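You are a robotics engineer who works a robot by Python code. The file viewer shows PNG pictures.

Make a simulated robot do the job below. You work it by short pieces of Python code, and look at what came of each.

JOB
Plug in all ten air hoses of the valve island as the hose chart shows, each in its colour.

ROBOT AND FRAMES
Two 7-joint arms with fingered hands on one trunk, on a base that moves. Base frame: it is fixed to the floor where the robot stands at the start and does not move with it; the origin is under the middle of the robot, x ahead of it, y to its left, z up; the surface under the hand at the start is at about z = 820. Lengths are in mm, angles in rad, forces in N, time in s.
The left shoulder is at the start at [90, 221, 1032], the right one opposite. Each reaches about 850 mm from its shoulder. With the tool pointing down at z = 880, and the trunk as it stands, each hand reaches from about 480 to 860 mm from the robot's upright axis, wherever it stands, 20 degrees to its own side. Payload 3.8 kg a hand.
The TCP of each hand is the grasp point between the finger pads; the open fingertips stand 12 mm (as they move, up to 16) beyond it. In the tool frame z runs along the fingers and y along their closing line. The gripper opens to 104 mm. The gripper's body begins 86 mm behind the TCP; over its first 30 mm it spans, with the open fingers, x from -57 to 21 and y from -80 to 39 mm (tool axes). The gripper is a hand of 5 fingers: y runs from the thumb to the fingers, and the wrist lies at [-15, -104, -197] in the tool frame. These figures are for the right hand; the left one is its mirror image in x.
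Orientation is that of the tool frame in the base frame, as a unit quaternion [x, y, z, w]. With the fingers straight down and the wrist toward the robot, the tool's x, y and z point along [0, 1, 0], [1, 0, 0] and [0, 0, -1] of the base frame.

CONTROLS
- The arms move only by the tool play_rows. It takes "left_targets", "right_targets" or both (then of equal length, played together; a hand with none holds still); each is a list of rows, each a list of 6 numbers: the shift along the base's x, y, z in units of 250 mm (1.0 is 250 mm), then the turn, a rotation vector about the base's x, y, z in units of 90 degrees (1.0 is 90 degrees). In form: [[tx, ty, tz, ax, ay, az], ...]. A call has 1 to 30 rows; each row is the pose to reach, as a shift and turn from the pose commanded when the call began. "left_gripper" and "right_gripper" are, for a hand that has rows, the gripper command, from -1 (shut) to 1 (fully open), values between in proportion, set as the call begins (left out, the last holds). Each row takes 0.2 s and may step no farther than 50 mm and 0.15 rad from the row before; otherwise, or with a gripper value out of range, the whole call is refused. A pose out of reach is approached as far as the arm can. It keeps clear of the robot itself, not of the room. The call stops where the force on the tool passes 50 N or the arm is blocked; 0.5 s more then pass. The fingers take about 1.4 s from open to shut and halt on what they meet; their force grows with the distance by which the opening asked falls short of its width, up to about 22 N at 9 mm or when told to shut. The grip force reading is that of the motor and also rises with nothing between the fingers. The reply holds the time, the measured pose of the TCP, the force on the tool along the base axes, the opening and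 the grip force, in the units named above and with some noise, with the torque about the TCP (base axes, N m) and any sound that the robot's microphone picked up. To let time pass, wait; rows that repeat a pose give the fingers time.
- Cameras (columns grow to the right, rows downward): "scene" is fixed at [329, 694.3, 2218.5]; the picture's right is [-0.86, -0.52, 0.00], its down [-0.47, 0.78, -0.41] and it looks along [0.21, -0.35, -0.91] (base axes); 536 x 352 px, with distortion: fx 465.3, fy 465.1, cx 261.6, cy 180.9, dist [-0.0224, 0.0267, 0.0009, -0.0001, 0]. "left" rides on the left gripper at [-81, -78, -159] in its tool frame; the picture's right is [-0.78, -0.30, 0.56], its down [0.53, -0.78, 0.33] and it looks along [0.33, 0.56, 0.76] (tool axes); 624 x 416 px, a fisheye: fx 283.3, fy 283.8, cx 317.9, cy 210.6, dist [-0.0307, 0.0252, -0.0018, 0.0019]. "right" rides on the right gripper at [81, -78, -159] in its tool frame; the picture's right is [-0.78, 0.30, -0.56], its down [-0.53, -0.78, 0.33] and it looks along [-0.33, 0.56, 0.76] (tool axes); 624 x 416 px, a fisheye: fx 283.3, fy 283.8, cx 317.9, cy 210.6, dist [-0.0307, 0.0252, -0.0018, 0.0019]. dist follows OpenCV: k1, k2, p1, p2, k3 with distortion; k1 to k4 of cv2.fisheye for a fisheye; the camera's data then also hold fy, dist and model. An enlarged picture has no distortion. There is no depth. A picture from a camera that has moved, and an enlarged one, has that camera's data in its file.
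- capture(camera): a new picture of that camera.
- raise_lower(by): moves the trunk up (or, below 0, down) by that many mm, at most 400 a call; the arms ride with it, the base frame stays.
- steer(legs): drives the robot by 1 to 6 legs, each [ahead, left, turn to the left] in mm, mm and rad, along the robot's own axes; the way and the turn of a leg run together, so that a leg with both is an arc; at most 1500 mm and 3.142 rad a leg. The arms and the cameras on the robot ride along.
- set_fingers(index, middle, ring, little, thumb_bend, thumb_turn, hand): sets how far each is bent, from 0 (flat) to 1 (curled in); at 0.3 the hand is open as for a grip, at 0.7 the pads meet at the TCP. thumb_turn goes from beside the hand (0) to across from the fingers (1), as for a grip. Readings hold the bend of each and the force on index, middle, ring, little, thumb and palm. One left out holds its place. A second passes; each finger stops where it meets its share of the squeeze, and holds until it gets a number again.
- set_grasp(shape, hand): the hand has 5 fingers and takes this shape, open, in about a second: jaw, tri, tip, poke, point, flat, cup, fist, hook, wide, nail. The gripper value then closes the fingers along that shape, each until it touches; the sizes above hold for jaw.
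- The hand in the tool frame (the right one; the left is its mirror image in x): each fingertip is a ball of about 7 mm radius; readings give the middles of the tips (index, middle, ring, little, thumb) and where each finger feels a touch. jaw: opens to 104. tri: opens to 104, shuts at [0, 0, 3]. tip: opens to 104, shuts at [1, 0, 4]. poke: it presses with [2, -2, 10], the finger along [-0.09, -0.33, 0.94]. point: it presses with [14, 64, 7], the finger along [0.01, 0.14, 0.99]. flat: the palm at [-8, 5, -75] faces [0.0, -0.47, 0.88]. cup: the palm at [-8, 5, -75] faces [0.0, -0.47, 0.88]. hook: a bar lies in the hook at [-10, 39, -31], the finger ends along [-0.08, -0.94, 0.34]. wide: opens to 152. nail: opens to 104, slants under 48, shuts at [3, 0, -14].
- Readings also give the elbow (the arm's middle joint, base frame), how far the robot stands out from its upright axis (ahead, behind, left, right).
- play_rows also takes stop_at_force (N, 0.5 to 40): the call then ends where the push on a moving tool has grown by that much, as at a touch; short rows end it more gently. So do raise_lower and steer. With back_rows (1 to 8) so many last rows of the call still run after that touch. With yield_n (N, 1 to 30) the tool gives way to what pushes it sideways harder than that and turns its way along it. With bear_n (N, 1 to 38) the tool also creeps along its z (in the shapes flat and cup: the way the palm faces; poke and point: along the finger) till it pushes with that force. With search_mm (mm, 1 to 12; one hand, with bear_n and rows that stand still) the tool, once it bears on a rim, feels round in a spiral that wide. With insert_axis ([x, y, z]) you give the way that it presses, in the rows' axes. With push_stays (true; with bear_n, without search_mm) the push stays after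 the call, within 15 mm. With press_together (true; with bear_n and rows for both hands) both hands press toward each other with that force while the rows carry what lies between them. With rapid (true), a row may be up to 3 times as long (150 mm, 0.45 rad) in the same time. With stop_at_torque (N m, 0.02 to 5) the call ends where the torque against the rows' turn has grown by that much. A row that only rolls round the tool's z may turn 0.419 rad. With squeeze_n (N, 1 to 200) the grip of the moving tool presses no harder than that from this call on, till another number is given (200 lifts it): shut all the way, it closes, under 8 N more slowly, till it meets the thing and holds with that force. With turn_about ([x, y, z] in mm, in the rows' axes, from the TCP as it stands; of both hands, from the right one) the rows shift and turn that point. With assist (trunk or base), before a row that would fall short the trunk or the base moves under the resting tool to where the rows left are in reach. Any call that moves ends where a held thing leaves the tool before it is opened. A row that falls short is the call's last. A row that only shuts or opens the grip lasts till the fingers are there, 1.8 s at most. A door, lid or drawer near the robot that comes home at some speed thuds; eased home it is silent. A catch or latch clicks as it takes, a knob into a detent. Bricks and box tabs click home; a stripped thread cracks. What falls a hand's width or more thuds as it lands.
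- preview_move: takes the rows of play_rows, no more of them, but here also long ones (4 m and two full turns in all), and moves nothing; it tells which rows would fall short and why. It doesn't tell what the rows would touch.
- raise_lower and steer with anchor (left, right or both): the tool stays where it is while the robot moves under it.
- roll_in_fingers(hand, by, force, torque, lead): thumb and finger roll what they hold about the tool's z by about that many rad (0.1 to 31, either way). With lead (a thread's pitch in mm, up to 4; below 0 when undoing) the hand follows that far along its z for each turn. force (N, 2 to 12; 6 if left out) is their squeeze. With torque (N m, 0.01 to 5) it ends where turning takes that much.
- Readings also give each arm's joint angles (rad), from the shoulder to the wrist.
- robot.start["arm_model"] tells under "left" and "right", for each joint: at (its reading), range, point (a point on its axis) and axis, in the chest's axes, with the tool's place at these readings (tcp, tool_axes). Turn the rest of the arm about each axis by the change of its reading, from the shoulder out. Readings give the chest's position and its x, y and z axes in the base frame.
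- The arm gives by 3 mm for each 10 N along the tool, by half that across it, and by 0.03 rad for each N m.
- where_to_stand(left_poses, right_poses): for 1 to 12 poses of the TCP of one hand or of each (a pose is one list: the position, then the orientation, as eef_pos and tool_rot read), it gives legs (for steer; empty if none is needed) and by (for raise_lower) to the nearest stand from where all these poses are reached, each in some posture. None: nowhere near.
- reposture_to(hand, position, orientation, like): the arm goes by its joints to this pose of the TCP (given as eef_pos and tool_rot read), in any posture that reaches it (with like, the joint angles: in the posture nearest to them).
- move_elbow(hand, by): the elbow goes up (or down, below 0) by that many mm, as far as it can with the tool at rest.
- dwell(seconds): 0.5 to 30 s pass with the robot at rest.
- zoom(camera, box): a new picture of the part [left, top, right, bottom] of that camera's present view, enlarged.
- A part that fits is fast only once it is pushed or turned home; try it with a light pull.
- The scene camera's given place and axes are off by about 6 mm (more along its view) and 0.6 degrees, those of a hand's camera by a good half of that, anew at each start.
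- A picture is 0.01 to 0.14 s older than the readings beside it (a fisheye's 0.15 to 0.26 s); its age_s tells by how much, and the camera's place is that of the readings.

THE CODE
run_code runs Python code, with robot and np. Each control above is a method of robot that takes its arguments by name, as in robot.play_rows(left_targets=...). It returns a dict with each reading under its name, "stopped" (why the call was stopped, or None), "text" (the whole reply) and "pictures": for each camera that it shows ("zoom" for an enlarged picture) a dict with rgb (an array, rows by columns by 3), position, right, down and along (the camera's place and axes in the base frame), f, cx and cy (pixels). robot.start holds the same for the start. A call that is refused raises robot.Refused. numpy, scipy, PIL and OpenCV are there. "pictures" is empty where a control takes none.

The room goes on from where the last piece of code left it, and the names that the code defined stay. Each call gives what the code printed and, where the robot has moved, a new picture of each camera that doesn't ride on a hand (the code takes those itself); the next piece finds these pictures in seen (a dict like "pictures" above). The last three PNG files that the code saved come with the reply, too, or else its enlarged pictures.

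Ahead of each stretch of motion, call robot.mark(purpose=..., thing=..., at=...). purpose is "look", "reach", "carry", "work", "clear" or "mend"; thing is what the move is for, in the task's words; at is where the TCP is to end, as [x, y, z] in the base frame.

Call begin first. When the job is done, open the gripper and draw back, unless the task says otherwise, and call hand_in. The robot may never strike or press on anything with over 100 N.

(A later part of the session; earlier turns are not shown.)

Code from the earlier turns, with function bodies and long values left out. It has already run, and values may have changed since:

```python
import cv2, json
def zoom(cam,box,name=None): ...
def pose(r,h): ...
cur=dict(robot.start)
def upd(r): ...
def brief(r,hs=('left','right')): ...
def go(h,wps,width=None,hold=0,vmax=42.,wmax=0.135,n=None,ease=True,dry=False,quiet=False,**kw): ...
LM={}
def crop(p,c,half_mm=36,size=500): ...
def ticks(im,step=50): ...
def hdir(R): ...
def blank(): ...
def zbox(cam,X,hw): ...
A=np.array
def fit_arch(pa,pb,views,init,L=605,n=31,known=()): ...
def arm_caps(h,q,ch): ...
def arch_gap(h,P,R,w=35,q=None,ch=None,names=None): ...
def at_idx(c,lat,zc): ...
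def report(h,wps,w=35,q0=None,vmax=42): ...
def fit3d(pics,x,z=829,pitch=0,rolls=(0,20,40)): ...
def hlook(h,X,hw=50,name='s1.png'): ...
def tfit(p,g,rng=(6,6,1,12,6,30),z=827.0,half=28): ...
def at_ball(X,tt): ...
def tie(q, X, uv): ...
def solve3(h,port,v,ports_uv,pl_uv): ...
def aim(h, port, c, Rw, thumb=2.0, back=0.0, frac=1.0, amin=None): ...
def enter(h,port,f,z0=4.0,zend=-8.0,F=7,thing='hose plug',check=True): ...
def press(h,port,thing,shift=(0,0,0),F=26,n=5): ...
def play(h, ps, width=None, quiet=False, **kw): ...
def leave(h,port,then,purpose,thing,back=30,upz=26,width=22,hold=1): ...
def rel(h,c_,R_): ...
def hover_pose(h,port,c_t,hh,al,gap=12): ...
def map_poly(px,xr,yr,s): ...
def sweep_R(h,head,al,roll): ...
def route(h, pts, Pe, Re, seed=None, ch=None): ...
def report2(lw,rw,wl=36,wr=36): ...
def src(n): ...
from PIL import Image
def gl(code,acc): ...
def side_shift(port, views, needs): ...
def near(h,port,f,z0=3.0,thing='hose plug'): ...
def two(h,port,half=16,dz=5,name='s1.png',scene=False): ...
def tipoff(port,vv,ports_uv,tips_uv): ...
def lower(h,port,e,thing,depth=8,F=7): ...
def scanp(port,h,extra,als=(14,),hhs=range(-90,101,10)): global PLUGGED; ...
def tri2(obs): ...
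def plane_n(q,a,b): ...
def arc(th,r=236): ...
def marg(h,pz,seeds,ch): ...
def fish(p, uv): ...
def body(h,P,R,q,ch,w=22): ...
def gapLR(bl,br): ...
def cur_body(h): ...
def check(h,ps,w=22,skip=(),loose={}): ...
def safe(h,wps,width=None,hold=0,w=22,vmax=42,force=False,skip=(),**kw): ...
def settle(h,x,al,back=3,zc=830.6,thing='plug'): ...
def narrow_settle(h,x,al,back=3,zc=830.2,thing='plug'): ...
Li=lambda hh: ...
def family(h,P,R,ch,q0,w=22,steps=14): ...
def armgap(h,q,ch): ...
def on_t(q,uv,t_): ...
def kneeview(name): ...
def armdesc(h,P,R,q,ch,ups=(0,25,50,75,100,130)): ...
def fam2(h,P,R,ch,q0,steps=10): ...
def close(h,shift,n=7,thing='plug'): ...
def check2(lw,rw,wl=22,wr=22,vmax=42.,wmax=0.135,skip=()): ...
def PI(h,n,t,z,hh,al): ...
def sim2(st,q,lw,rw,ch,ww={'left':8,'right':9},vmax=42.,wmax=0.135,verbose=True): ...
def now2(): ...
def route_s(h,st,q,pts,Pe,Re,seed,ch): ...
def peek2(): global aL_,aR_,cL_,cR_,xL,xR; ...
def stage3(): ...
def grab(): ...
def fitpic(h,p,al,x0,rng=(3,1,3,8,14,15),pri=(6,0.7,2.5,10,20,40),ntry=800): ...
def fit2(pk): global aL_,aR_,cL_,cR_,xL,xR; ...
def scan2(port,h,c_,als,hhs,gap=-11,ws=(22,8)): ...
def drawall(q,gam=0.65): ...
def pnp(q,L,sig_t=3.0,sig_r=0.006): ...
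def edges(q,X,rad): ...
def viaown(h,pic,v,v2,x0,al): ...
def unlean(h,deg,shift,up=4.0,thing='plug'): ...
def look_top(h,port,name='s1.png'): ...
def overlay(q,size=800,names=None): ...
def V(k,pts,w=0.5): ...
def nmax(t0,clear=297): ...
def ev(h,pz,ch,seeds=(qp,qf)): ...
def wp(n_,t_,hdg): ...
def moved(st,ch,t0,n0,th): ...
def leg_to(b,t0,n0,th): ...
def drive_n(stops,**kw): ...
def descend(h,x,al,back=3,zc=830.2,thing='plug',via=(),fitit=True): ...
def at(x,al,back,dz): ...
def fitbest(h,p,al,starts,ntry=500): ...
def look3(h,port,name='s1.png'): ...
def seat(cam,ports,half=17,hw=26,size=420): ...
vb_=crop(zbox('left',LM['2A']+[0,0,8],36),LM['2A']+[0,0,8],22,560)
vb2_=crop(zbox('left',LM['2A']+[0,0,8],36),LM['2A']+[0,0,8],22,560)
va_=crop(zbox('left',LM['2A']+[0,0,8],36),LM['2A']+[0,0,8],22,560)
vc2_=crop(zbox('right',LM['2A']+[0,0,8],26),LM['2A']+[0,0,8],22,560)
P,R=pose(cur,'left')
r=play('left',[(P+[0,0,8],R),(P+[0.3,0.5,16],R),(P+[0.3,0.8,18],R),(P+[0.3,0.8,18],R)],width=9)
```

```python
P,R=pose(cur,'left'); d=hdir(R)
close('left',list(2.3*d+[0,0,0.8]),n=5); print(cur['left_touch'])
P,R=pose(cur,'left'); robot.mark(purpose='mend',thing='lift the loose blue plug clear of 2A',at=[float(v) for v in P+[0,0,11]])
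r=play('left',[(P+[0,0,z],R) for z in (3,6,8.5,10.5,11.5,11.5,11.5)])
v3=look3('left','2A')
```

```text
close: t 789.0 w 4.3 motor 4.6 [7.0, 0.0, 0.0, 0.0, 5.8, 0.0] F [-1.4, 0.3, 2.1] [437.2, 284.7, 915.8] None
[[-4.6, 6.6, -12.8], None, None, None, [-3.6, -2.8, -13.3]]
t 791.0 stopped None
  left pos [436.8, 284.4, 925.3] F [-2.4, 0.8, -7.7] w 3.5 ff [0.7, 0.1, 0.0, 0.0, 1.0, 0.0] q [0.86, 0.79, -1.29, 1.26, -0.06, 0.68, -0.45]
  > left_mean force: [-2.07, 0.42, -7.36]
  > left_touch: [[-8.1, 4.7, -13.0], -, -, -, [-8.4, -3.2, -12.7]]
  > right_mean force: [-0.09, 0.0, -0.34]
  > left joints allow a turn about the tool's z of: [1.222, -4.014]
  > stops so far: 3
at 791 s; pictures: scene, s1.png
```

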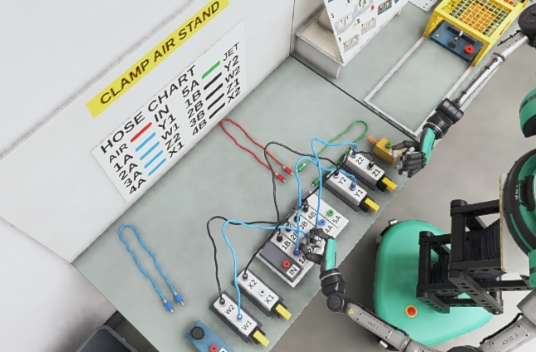

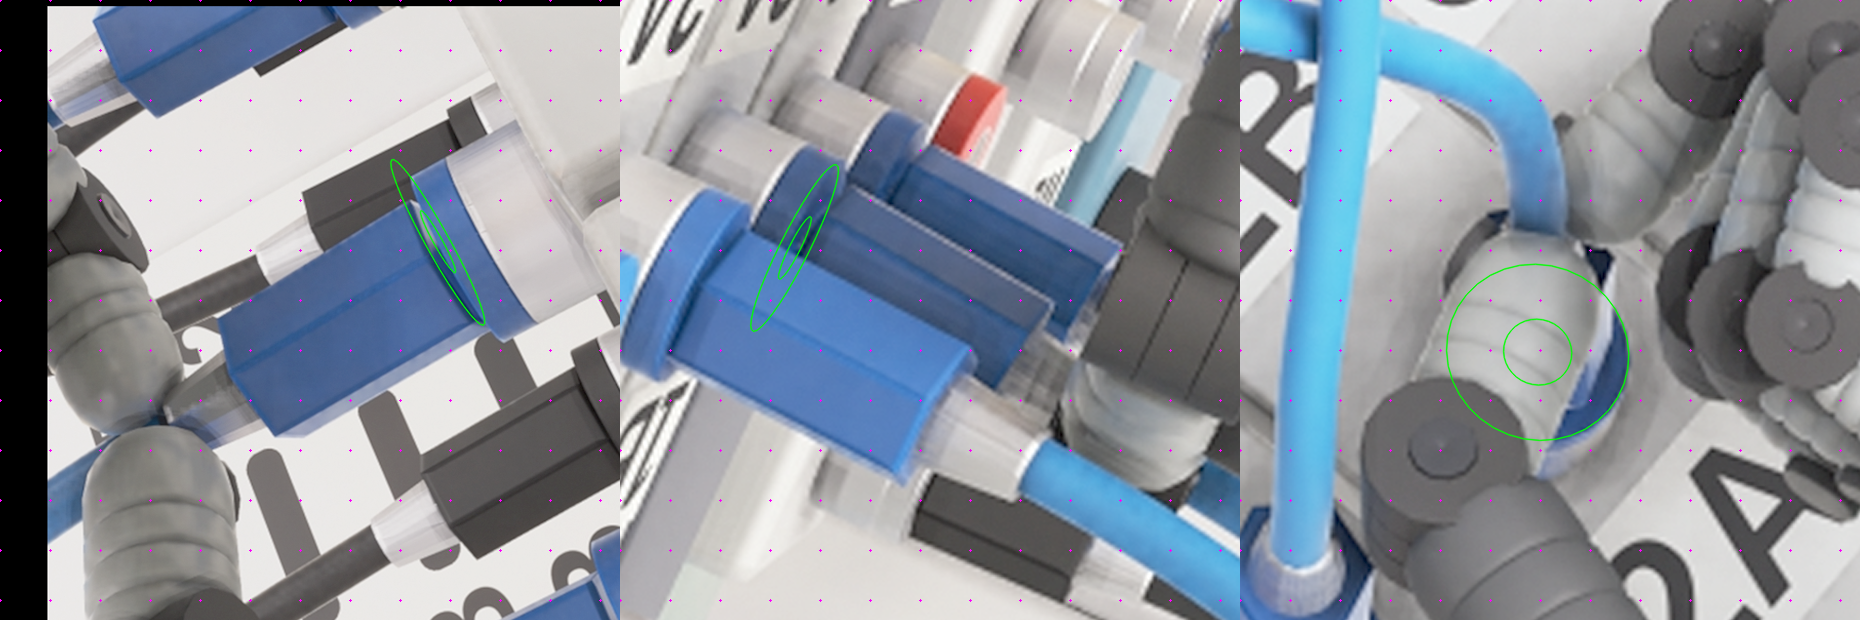

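```python
print(cur['left_torque'],cur['left_finger_force'],cur['left_fingertips'],cur['left_bend'])
a=zoom('left',[170,110,470,410]); b=zbox('right',LM['2A']+[0,0,60],60); c_=zbox('scene',LM['2A']+[0,0,60],45)
Image.fromarray(np.hstack([cv2.resize(a['rgb'],(600,600)),cv2.resize(b['rgb'],(600,600)),cv2.resize(c_['rgb'],(914,600))])).save('s1.png')
```

```text
[-0.02, -0.07, 0.02] 13.7 [[-3.8, 8.7, -14.3], [8.8, -3.6, -52.9], [25.3, -6.0, -60.8], [37.2, -7.5, -67.7], [-4.0, -7.8, -16.2]] [0.75, 0.97, 0.99, 1.0, 0.5, 1.0]
at 791 s; pictures: none, as the robot has not moved
```

```python
Image.fromarray(np.hstack([cv2.resize(a['rgb'],(600,600)),cv2.resize(b['rgb'],(600,600)),cv2.resize(c_['rgb'],(914,600))])).save('s3.png')
```

```text
at 791 s; pictures: none, as the robot has not moved
```

```python
import os; print(os.getcwd(),[f_ for f_ in os.listdir('.') if f_.endswith('png')]); print(type(a),type(b),type(c_))
im_=np.hstack([cv2.resize(a['rgb'],(600,600)),cv2.resize(b['rgb'],(600,600)),cv2.resize(c_['rgb'],(914,600))]); print(im_.shape,im_.dtype)
Image.fromarray(im_[:,:1800]).save('v9.png')
```

```text
/workdir/runs/start0 ['s3.png', 's_left.png', 'm2.png', 's.png', 'z0.png', 'kn.png', 's2.png', 'z3.png', 'z1.png', 's_scene.png', 's1.png', 'm1.png', 'left.png', 'm3.png', 'z2.png', 's_right.png', 'b.png', 'right.png']
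<class 'dict'> <class 'dict'> <class 'dict'>
(600, 2114, 3) uint8
at 791 s; pictures: v9.png
```

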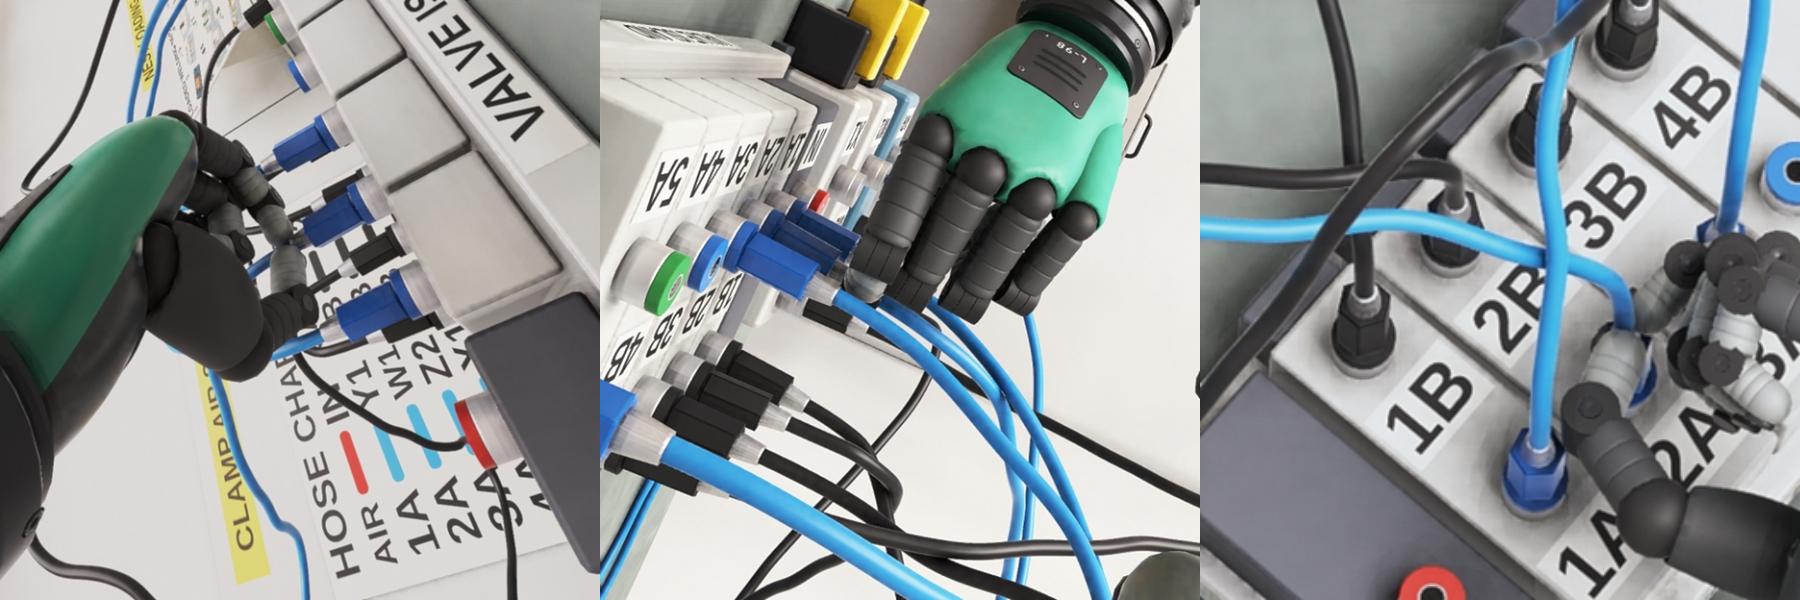

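```python
P,R=pose(cur,'left')
r=play('left',[(P+[0,0,-2],R),(P+[-0.5,0,-7],R),(P+[-1,-0.3,-11],R),(P+[-1,-0.3,-11.5],R)],width=8.5)
close('left',[0,0,0],n=8); print(cur['left_touch'])
v3=look3('left','2A')
```

```text
t 792.4 stopped None
  left pos [435.9, 284.5, 914.7] F [-1.2, -0.9, 0.4] w 9.5 ff [0.0, 0.0, 0.1, 0.0, 1.6, 0.0] q [0.85, 0.77, -1.29, 1.23, -0.06, 0.7, -0.46]
  > left_touch: [-, -, -, -, [0.8, -39.8, -15.3]]
  > left joints allow a turn about the tool's z of: [1.222, -4.014]
  > stops so far: 3
close: t 794.1 w 2.6 motor 22.4 [16.4, 0.1, 0.1, 0.0, 13.9, 0.0] F [-1.3, -0.3, 2.1] [436.6, 283.5, 916.7] None
[[-4.6, 3.8, -12.3], None, None, None, [-2.7, -3.4, -13.3]]
at 794 s; pictures: scene, s1.png
```

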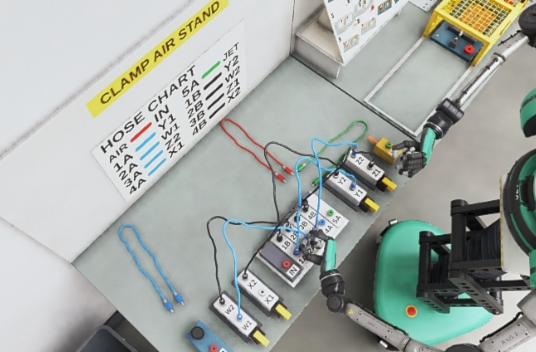

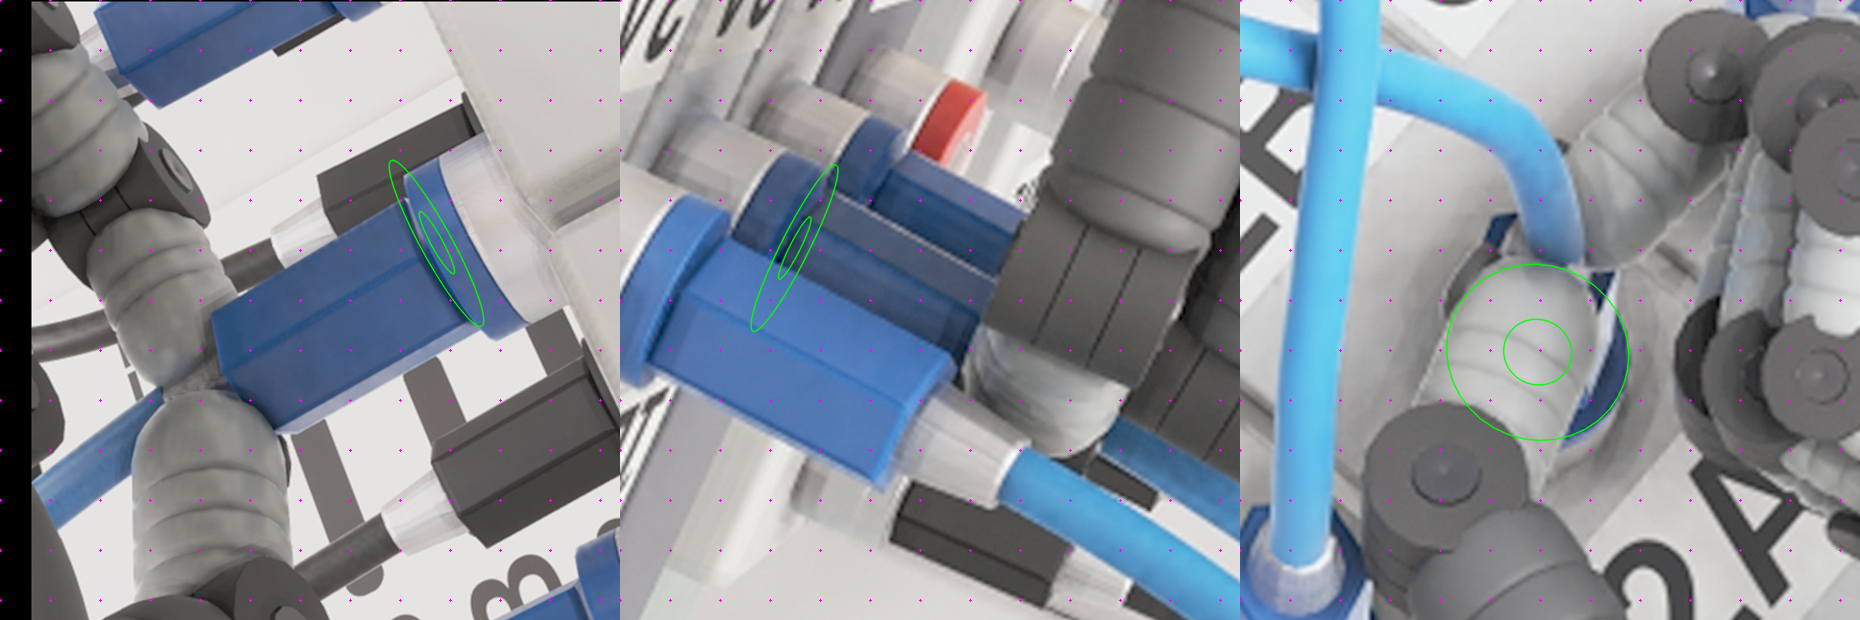

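```python
P,R=pose(cur,'left'); P2A=P.copy()
r=play('left',[(P+[-0.3,0,z],R) for z in (3,6,8.5,10.5,12.5,12.5,12.5)])
v3=look3('left','2A')
```

```text
t 796.0 stopped None
  left pos [435.6, 283.1, 925.5] F [-2.8, 0.5, -9.2] w 1.7 ff [1.7, 0.0, 0.0, 0.1, 1.3, 0.0] q [0.86, 0.8, -1.29, 1.27, -0.06, 0.68, -0.44]
  > left_mean force: [-1.64, 0.14, -9.71]
  > left_touch: [[-7.6, 3.1, -11.9], -, -, -, [-8.1, -3.0, -12.2]]
  > right_mean force: [0.31, -0.22, -0.33]
  > left joints allow a turn about the tool's z of: [1.222, -4.014]
  > stops so far: 3
at 796 s; pictures: scene, s1.png
```

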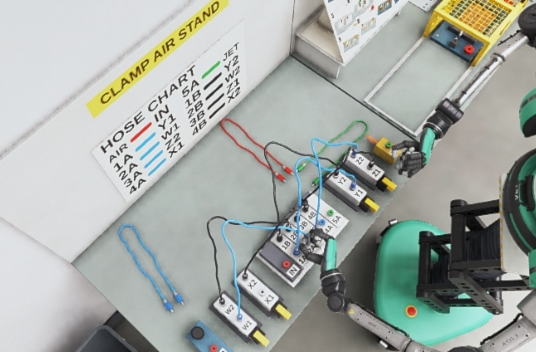

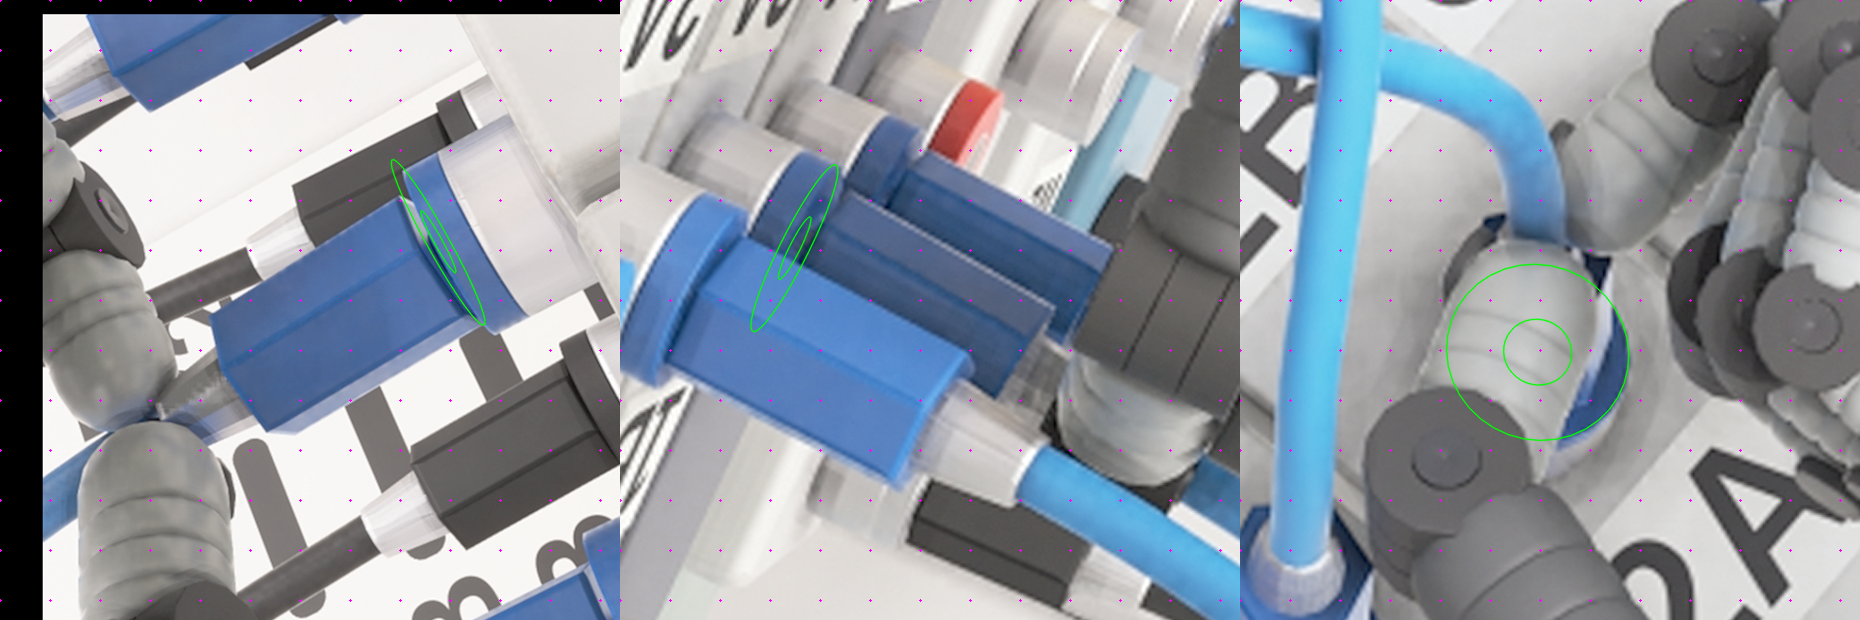

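```python
import inspect
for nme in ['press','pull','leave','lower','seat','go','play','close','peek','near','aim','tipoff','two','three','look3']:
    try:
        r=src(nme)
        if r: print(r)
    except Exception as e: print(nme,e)
blank()
```

```text
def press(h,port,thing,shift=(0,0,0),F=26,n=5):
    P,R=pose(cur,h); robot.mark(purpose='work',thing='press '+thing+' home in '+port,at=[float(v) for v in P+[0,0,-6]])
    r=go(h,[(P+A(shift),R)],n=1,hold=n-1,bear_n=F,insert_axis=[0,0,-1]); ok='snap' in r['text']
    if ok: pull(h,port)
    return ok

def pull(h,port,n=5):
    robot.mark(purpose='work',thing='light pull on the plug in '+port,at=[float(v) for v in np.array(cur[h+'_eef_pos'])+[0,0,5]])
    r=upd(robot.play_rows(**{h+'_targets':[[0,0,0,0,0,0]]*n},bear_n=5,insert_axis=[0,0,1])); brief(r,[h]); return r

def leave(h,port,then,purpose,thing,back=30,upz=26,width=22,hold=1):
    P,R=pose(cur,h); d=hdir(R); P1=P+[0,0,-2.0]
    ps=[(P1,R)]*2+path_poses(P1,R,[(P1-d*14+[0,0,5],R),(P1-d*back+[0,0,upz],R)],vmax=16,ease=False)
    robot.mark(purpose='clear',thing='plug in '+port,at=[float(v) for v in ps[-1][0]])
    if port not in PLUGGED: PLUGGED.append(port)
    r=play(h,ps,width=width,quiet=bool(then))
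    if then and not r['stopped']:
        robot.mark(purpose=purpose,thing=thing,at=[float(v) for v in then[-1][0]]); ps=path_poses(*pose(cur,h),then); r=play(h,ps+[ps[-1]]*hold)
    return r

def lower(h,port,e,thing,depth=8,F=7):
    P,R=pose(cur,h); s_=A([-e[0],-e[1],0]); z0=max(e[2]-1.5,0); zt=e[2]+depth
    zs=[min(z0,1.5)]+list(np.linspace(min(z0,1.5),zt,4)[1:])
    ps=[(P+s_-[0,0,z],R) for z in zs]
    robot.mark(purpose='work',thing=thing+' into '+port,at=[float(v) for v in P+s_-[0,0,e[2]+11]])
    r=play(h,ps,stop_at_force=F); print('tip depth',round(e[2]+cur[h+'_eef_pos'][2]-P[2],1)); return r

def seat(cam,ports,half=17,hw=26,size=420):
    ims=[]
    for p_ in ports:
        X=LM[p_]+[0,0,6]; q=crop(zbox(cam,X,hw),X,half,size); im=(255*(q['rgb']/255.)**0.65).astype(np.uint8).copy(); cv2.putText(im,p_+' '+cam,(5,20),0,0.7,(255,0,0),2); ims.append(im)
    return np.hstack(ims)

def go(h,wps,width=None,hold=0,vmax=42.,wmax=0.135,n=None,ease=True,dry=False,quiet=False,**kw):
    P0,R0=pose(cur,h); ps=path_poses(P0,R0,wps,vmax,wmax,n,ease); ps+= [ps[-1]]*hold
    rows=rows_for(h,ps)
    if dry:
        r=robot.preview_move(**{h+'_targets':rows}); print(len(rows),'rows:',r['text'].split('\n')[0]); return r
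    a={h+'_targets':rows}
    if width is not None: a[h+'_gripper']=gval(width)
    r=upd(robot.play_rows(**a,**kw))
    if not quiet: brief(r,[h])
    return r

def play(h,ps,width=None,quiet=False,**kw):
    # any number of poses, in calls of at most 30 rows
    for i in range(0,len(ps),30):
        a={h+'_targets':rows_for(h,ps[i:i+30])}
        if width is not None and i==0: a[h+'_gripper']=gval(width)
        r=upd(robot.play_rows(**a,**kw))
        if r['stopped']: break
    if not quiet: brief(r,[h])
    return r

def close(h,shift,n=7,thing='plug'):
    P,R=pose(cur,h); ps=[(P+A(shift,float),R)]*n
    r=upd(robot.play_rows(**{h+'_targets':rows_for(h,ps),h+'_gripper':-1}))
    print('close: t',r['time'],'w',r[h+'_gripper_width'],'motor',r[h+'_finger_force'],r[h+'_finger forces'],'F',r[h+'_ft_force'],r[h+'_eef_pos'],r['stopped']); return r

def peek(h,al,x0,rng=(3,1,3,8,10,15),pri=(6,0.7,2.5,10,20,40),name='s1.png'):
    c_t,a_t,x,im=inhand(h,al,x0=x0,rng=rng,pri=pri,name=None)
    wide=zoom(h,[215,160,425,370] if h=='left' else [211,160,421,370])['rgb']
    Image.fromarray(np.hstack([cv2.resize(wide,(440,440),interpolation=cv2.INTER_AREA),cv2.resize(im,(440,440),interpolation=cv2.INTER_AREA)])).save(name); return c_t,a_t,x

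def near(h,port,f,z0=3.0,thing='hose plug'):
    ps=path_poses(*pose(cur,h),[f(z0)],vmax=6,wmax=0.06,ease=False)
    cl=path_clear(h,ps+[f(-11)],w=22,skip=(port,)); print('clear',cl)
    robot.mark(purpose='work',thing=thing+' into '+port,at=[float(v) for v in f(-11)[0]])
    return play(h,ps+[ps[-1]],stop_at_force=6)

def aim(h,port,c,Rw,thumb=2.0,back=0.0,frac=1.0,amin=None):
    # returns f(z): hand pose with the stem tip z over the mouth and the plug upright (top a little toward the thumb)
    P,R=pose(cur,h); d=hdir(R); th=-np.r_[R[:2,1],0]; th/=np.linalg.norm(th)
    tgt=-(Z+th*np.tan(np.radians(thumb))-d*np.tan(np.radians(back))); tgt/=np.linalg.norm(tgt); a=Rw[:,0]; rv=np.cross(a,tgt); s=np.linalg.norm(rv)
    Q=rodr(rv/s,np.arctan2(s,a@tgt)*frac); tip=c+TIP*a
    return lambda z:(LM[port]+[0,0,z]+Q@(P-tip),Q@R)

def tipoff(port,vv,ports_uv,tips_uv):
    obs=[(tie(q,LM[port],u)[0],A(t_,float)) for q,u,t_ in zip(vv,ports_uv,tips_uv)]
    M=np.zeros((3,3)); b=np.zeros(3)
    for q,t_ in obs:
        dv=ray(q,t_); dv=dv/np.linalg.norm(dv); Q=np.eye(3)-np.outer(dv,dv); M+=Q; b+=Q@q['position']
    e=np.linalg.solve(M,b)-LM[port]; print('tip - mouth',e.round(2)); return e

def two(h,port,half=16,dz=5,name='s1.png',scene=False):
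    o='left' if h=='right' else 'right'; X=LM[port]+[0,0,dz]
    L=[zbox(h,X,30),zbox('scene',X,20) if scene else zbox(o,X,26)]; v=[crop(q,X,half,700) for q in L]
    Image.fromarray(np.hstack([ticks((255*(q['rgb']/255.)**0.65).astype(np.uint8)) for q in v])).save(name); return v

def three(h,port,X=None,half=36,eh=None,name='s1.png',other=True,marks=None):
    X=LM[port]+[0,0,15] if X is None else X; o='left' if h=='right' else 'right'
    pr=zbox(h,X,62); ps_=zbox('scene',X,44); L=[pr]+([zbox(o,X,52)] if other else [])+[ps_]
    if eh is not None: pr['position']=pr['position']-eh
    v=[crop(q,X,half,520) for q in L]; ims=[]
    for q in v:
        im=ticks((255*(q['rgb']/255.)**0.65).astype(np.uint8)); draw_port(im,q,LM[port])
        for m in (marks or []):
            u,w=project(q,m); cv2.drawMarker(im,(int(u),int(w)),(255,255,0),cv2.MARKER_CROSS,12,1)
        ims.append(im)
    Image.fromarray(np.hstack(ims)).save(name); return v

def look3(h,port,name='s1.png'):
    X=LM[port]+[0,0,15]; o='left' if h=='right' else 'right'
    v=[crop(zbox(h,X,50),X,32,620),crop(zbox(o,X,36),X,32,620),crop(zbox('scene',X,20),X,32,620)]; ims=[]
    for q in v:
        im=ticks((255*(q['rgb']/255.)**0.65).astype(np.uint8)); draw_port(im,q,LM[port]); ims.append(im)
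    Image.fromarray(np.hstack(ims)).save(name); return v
at 796 s; pictures: b.png
```

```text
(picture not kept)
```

```python
print(cur['text'][:2500])
a=seat('left',['2A'],half=30,hw=45,size=600); b=seat('right',['2A'],half=30,hw=45,size=600); c_=seat('scene',['2A'],half=45,hw=45,size=600)
Image.fromarray(np.hstack([a,b,c_])).save('s1.png')
print(P2A, cur['left_eef_pos'])
```

```text
time: 796.0
left_eef_pos: [435.6, 283.1, 925.5]
left_tool_rot: [0.752, -0.042, 0.656, 0.041]
left_ft_force: [-2.8, 0.5, -9.2]
left_mean force: [-1.64, 0.14, -9.71]
left_torque: [-0.03, -0.12, 0.02]
left_gripper_width: 1.7
left_finger_force: 11.7
left_shape: nail
left_bend: [0.75, 0.97, 0.99, 0.99, 0.5, 1.0]
left_finger forces: [1.7, 0.0, 0.0, 0.1, 1.3, 0.0]
left_fingertips: [[-5.0, 6.7, -13.8], [8.8, -2.3, -53.1], [24.6, -6.6, -61.4], [36.0, -8.0, -66.2], [-5.1, -8.7, -15.2]]
left_touch: [[-7.6, 3.1, -11.9], -, -, -, [-8.1, -3.0, -12.2]]
left_joint angles: [0.859, 0.796, -1.288, 1.269, -0.063, 0.681, -0.445]
left_elbow: [-38.7, 423.4, 1110.7]
right_eef_pos: [312.2, -17.4, 999.9]
right_tool_rot: [-0.273, 0.747, 0.208, 0.569]
right_ft_force: [0.3, 0.3, 0.0]
right_mean force: [0.31, -0.22, -0.33]
right_torque: [0.03, 0.02, 0.03]
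right_gripper_width: 22.6
right_finger_force: 0.0
right_shape: nail
right_bend: [0.72, 0.93, 0.95, 0.96, 0.5, 1.0]
right_finger forces: [0.1, 0.0, 0.0, 0.0, 0.0, 0.0]
right_fingertips: [[1.2, 18.4, -14.7], [-9.3, -3.9, -47.3], [-25.2, -7.7, -55.3], [-36.5, -7.4, -62.9], [1.6, -18.8, -14.7]]
right_joint angles: [0.077, 1.513, -0.756, 2.365, 0.705, 0.232, -1.162]
right_elbow: [137.3, -492.4, 1217.0]
left joints allow a turn about the tool's z of: [1.222, -4.014]
trunk travel left (down, up): [-329.0, 127.0]
robot x, y, heading: [-79.0, -24.8, 0.352]
stands out: [601.0, 383.0, 481.0, 580.0]
chest position: [-95.6, -32.4, 1257.8]
chest axes: [[0.9382, 0.343, -0.0451], [-0.3434, 0.9392, -0.0003], [0.0423, 0.0158, 0.999]]
stops so far: 3
[436.6 283.5 916.7] [435.6, 283.1, 925.5]
at 796 s; pictures: s1.png
```

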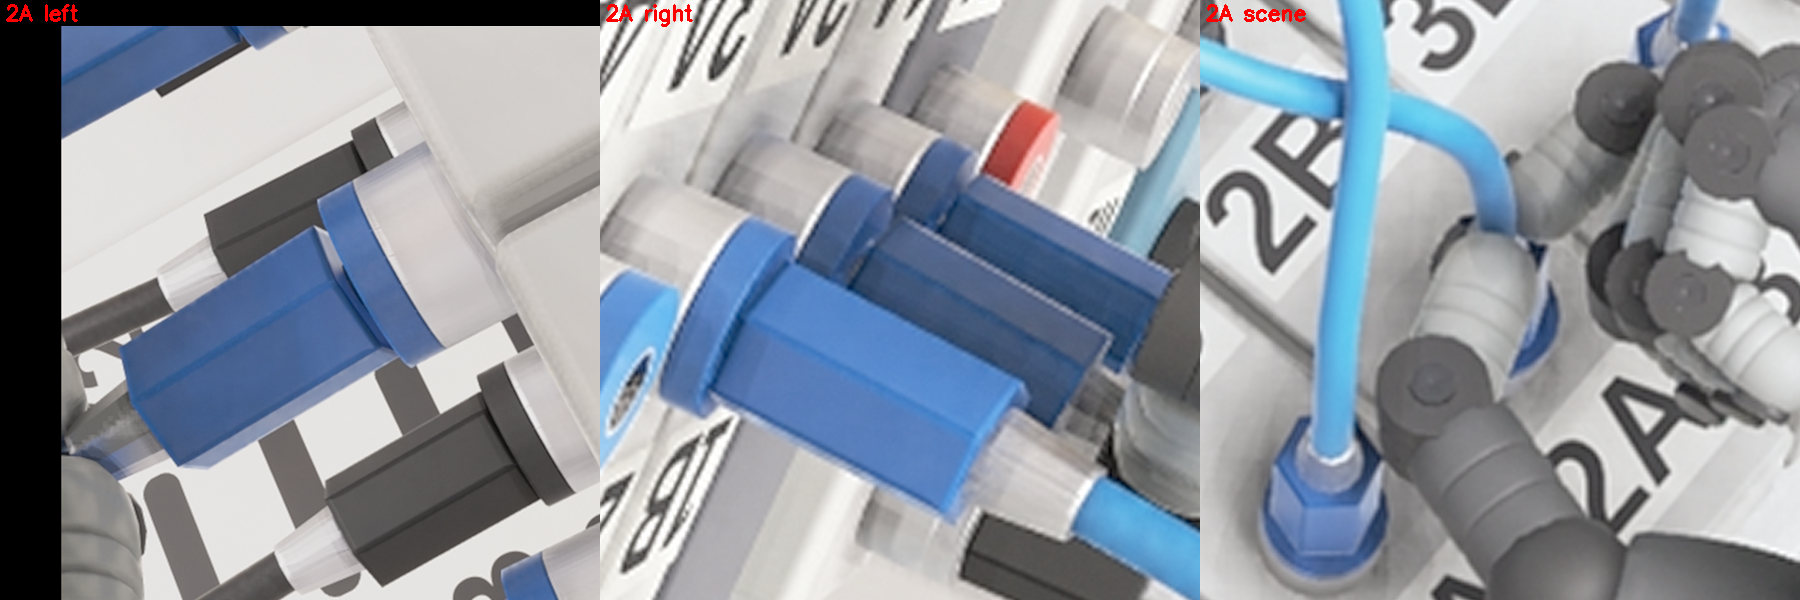

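```python
robot.mark(purpose='mend',thing='draw the blue plug in 2A partly out',at=[435.6,283.1,930.])
r=upd(robot.play_rows(left_targets=[[0,0,z/250,0,0,0] for z in (1,2,3,4,4,4)])); brief(r,['left']); print(r['text'].split('\n')[0], r.get('left_mean force'))
a=seat('left',['2A'],half=30,hw=45,size=600); b=seat('right',['2A'],half=30,hw=45,size=600)
Image.fromarray(np.hstack([a,b])).save('s1.png')
```

```text
t 797.6 stopped None
  left pos [436.6, 285.1, 933.4] F [0.2, 0.0, 2.2] w 0.0 ff [6.4, 0.0, 0.1, 0.1, 5.1, 0.0] q [0.87, 0.81, -1.29, 1.29, -0.07, 0.67, -0.43]
  > left_mean force: [-0.23, -0.71, -1.15]
  > left_touch: [[-6.0, 3.2, -11.1], -, -, -, [-6.2, -2.6, -10.9]]
  > right_mean force: [-0.41, 0.02, -0.17]
  > left joints allow a turn about the tool's z of: [1.222, -4.014]
  > heard: pop
  > stops so far: 3
time: 797.6 [-0.23, -0.71, -1.15]
at 798 s; pictures: scene, s1.png
```

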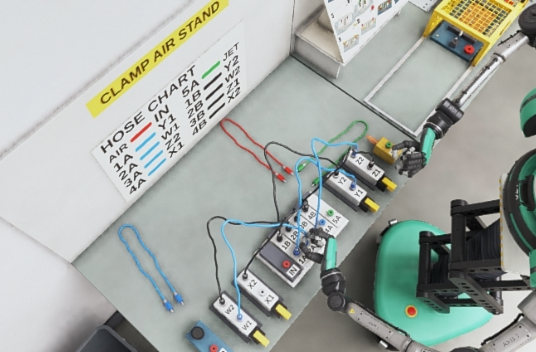

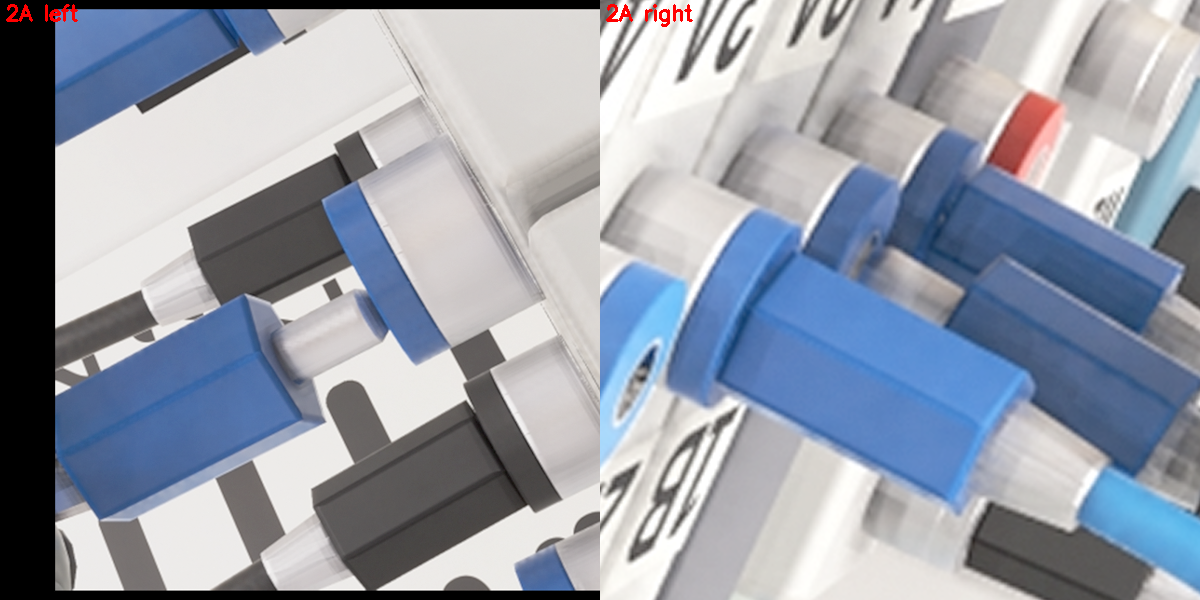

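```python
v=look3('left','2A'); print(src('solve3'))
```

```text
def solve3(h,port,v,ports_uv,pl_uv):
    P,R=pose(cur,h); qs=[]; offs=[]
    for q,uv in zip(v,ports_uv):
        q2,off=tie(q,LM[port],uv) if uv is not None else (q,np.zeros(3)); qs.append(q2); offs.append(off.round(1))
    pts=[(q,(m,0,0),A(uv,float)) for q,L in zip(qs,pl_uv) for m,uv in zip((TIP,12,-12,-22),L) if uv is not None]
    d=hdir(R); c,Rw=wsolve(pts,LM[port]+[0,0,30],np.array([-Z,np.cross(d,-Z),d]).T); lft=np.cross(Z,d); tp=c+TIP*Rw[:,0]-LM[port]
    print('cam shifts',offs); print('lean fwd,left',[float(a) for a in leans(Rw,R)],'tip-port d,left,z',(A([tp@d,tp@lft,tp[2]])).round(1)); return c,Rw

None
at 798 s; pictures: s1.png
```

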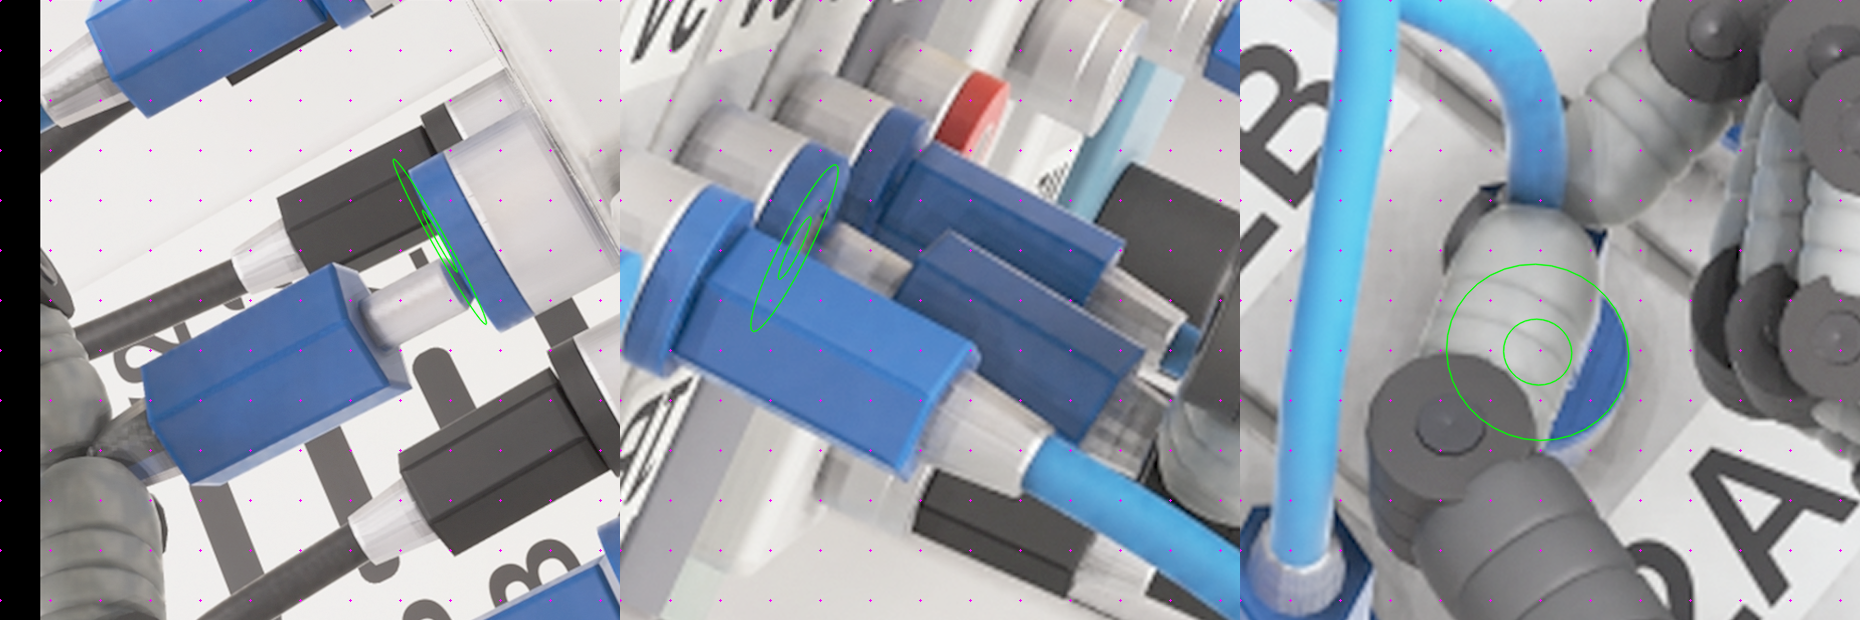

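```python
vv=two('left','2A',half=14,dz=3,name='s2.png')
```

```text
at 798 s; pictures: s2.png
```

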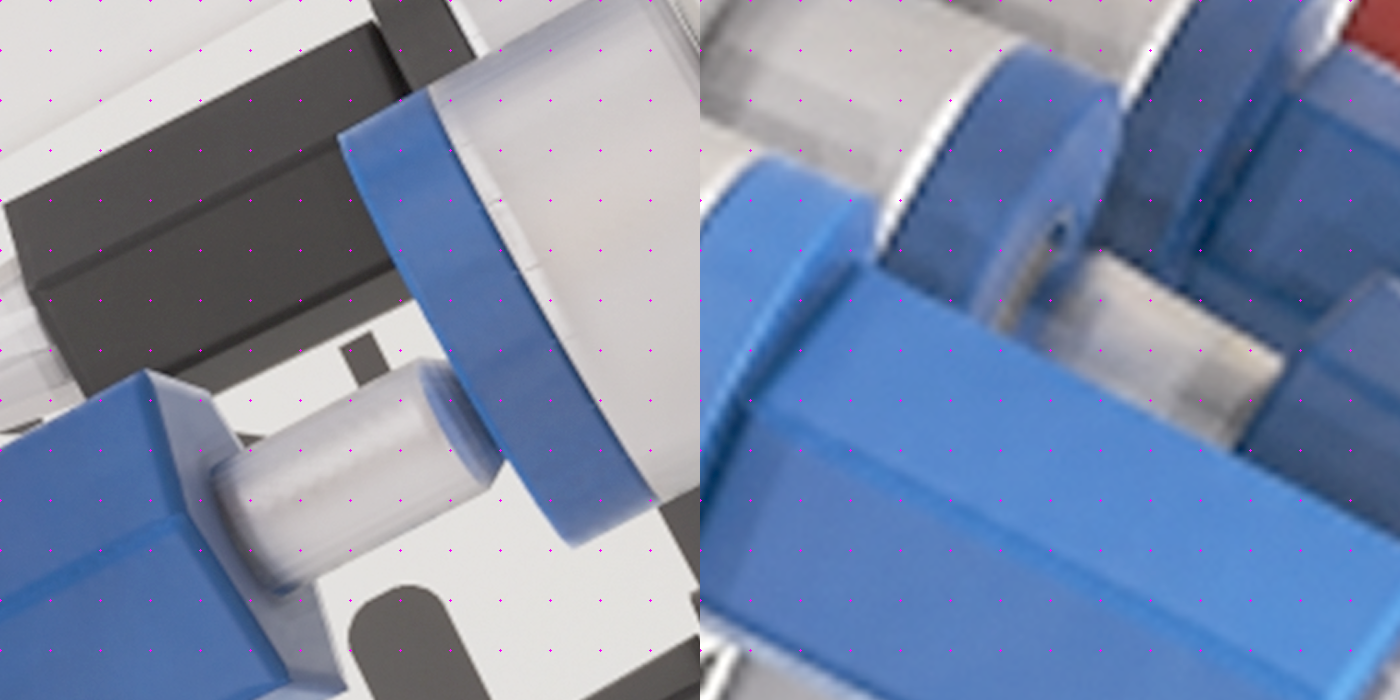

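```python
e=tipoff('2A',vv,[(454,342),(338,278)],[(470,416),(345,288)])
c,Rw=solve3('left','2A',v,[(455,250),(805-620,232),None],[[(462,280),(372,322),(172,424),None],[(812-620,240),(905-620,290),(1112-620,405),None],[None]*4])
print(c,Rw[:,0]); blank()
```

```text
tip - mouth [1.25 2.55 0.42]
res [ 1.  -0.9 -1.1  1.1 -0.1 -0.1 -0.2 -0.3  0.3  0.4 -0.3 -0.1]
cam shifts [array([-1. , -1.3,  0.9]), array([ 1.7, -0.7, -0.2]), array([0., 0., 0.])]
lean fwd,left [3.5, -3.3] tip-port d,left,z [1.1 2.7 0.5]
[424.36923829 284.77321215 907.02921819] [-0.05367897  0.06408681 -0.9964996 ]
at 798 s; pictures: b.png
```

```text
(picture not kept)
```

```python
robot.mark(purpose='mend',thing='blue plug back into 2A',at=[435.5,283,922])
r=upd(robot.play_rows(left_targets=[[a/250 for a in s]+[0,0,0] for s in ([-0.4,-0.8,0.8],[-1.3,-2.6,0.8],[-1.3,-2.6,0.8])])); brief(r,['left'])
vv=two('left','2A',half=14,dz=3,name='s2.png')
```

```text
t 798.4 stopped None
  left pos [435.2, 281.2, 933.5] F [0.0, 0.2, 2.6] w 0.0 ff [6.3, 0.1, 0.1, 0.0, 6.2, 0.0] q [0.87, 0.81, -1.29, 1.3, -0.07, 0.66, -0.43]
  > left_touch: [[-6.3, 3.0, -10.9], -, -, -, [-6.3, -3.4, -11.4]]
  > left joints allow a turn about the tool's z of: [1.222, -4.014]
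  > stops so far: 3
at 798 s; pictures: scene, s2.png
```

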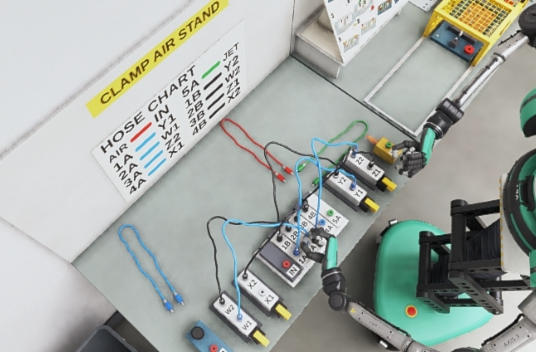

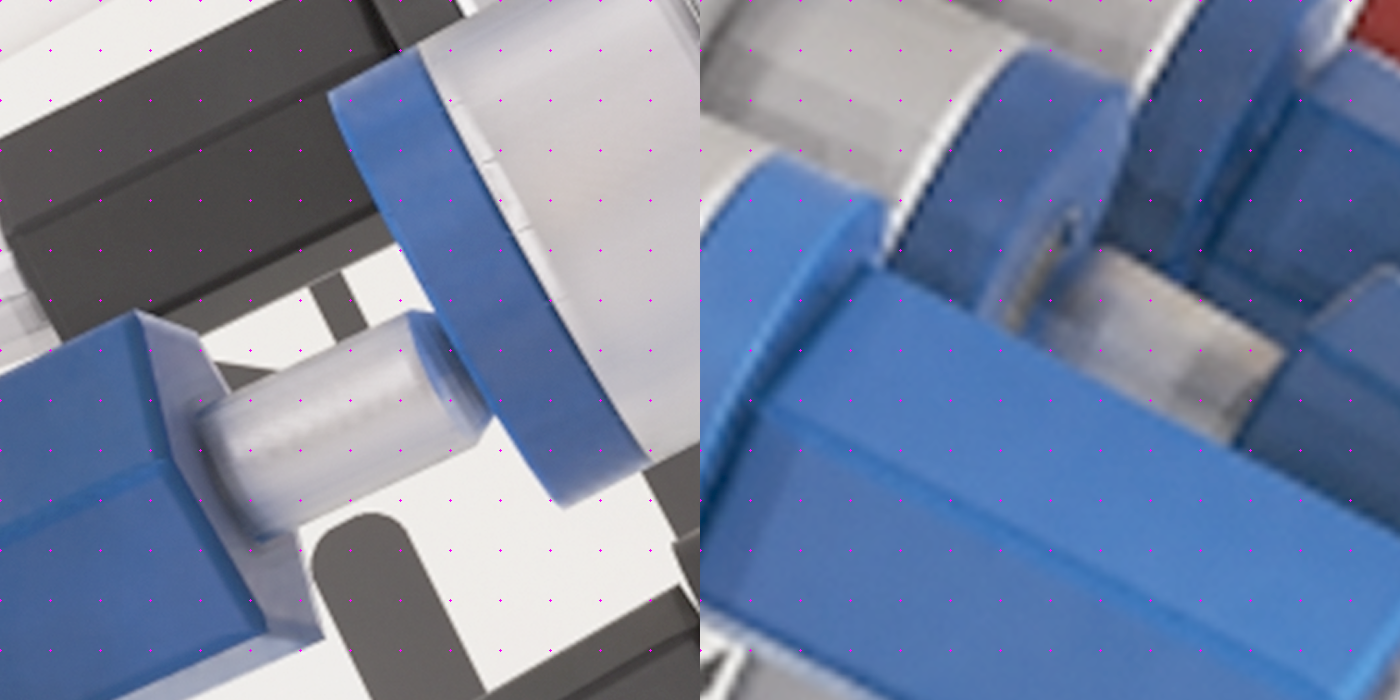

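```python
r=upd(robot.play_rows(left_targets=[[a/250 for a in s]+[0,0,0] for s in ([0,0,2.5],[0,0,2.5])])); brief(r,['left'])
vv=two('left','2A',half=14,dz=3,name='s2.png')
```

```text
t 799.1 stopped None
  left pos [435.1, 281.5, 933.6] F [-0.2, 0.3, 0.0] w 0.0 ff [5.4, 0.1, 0.1, 0.0, 4.5, 0.1] q [0.87, 0.82, -1.29, 1.31, -0.07, 0.66, -0.42]
  > left_touch: [[-7.3, 3.7, -10.3], -, -, -, [-7.3, -2.9, -12.3]]
  > left joints allow a turn about the tool's z of: [1.222, -4.014]
  > stops so far: 3
at 799 s; pictures: scene, s2.png
```

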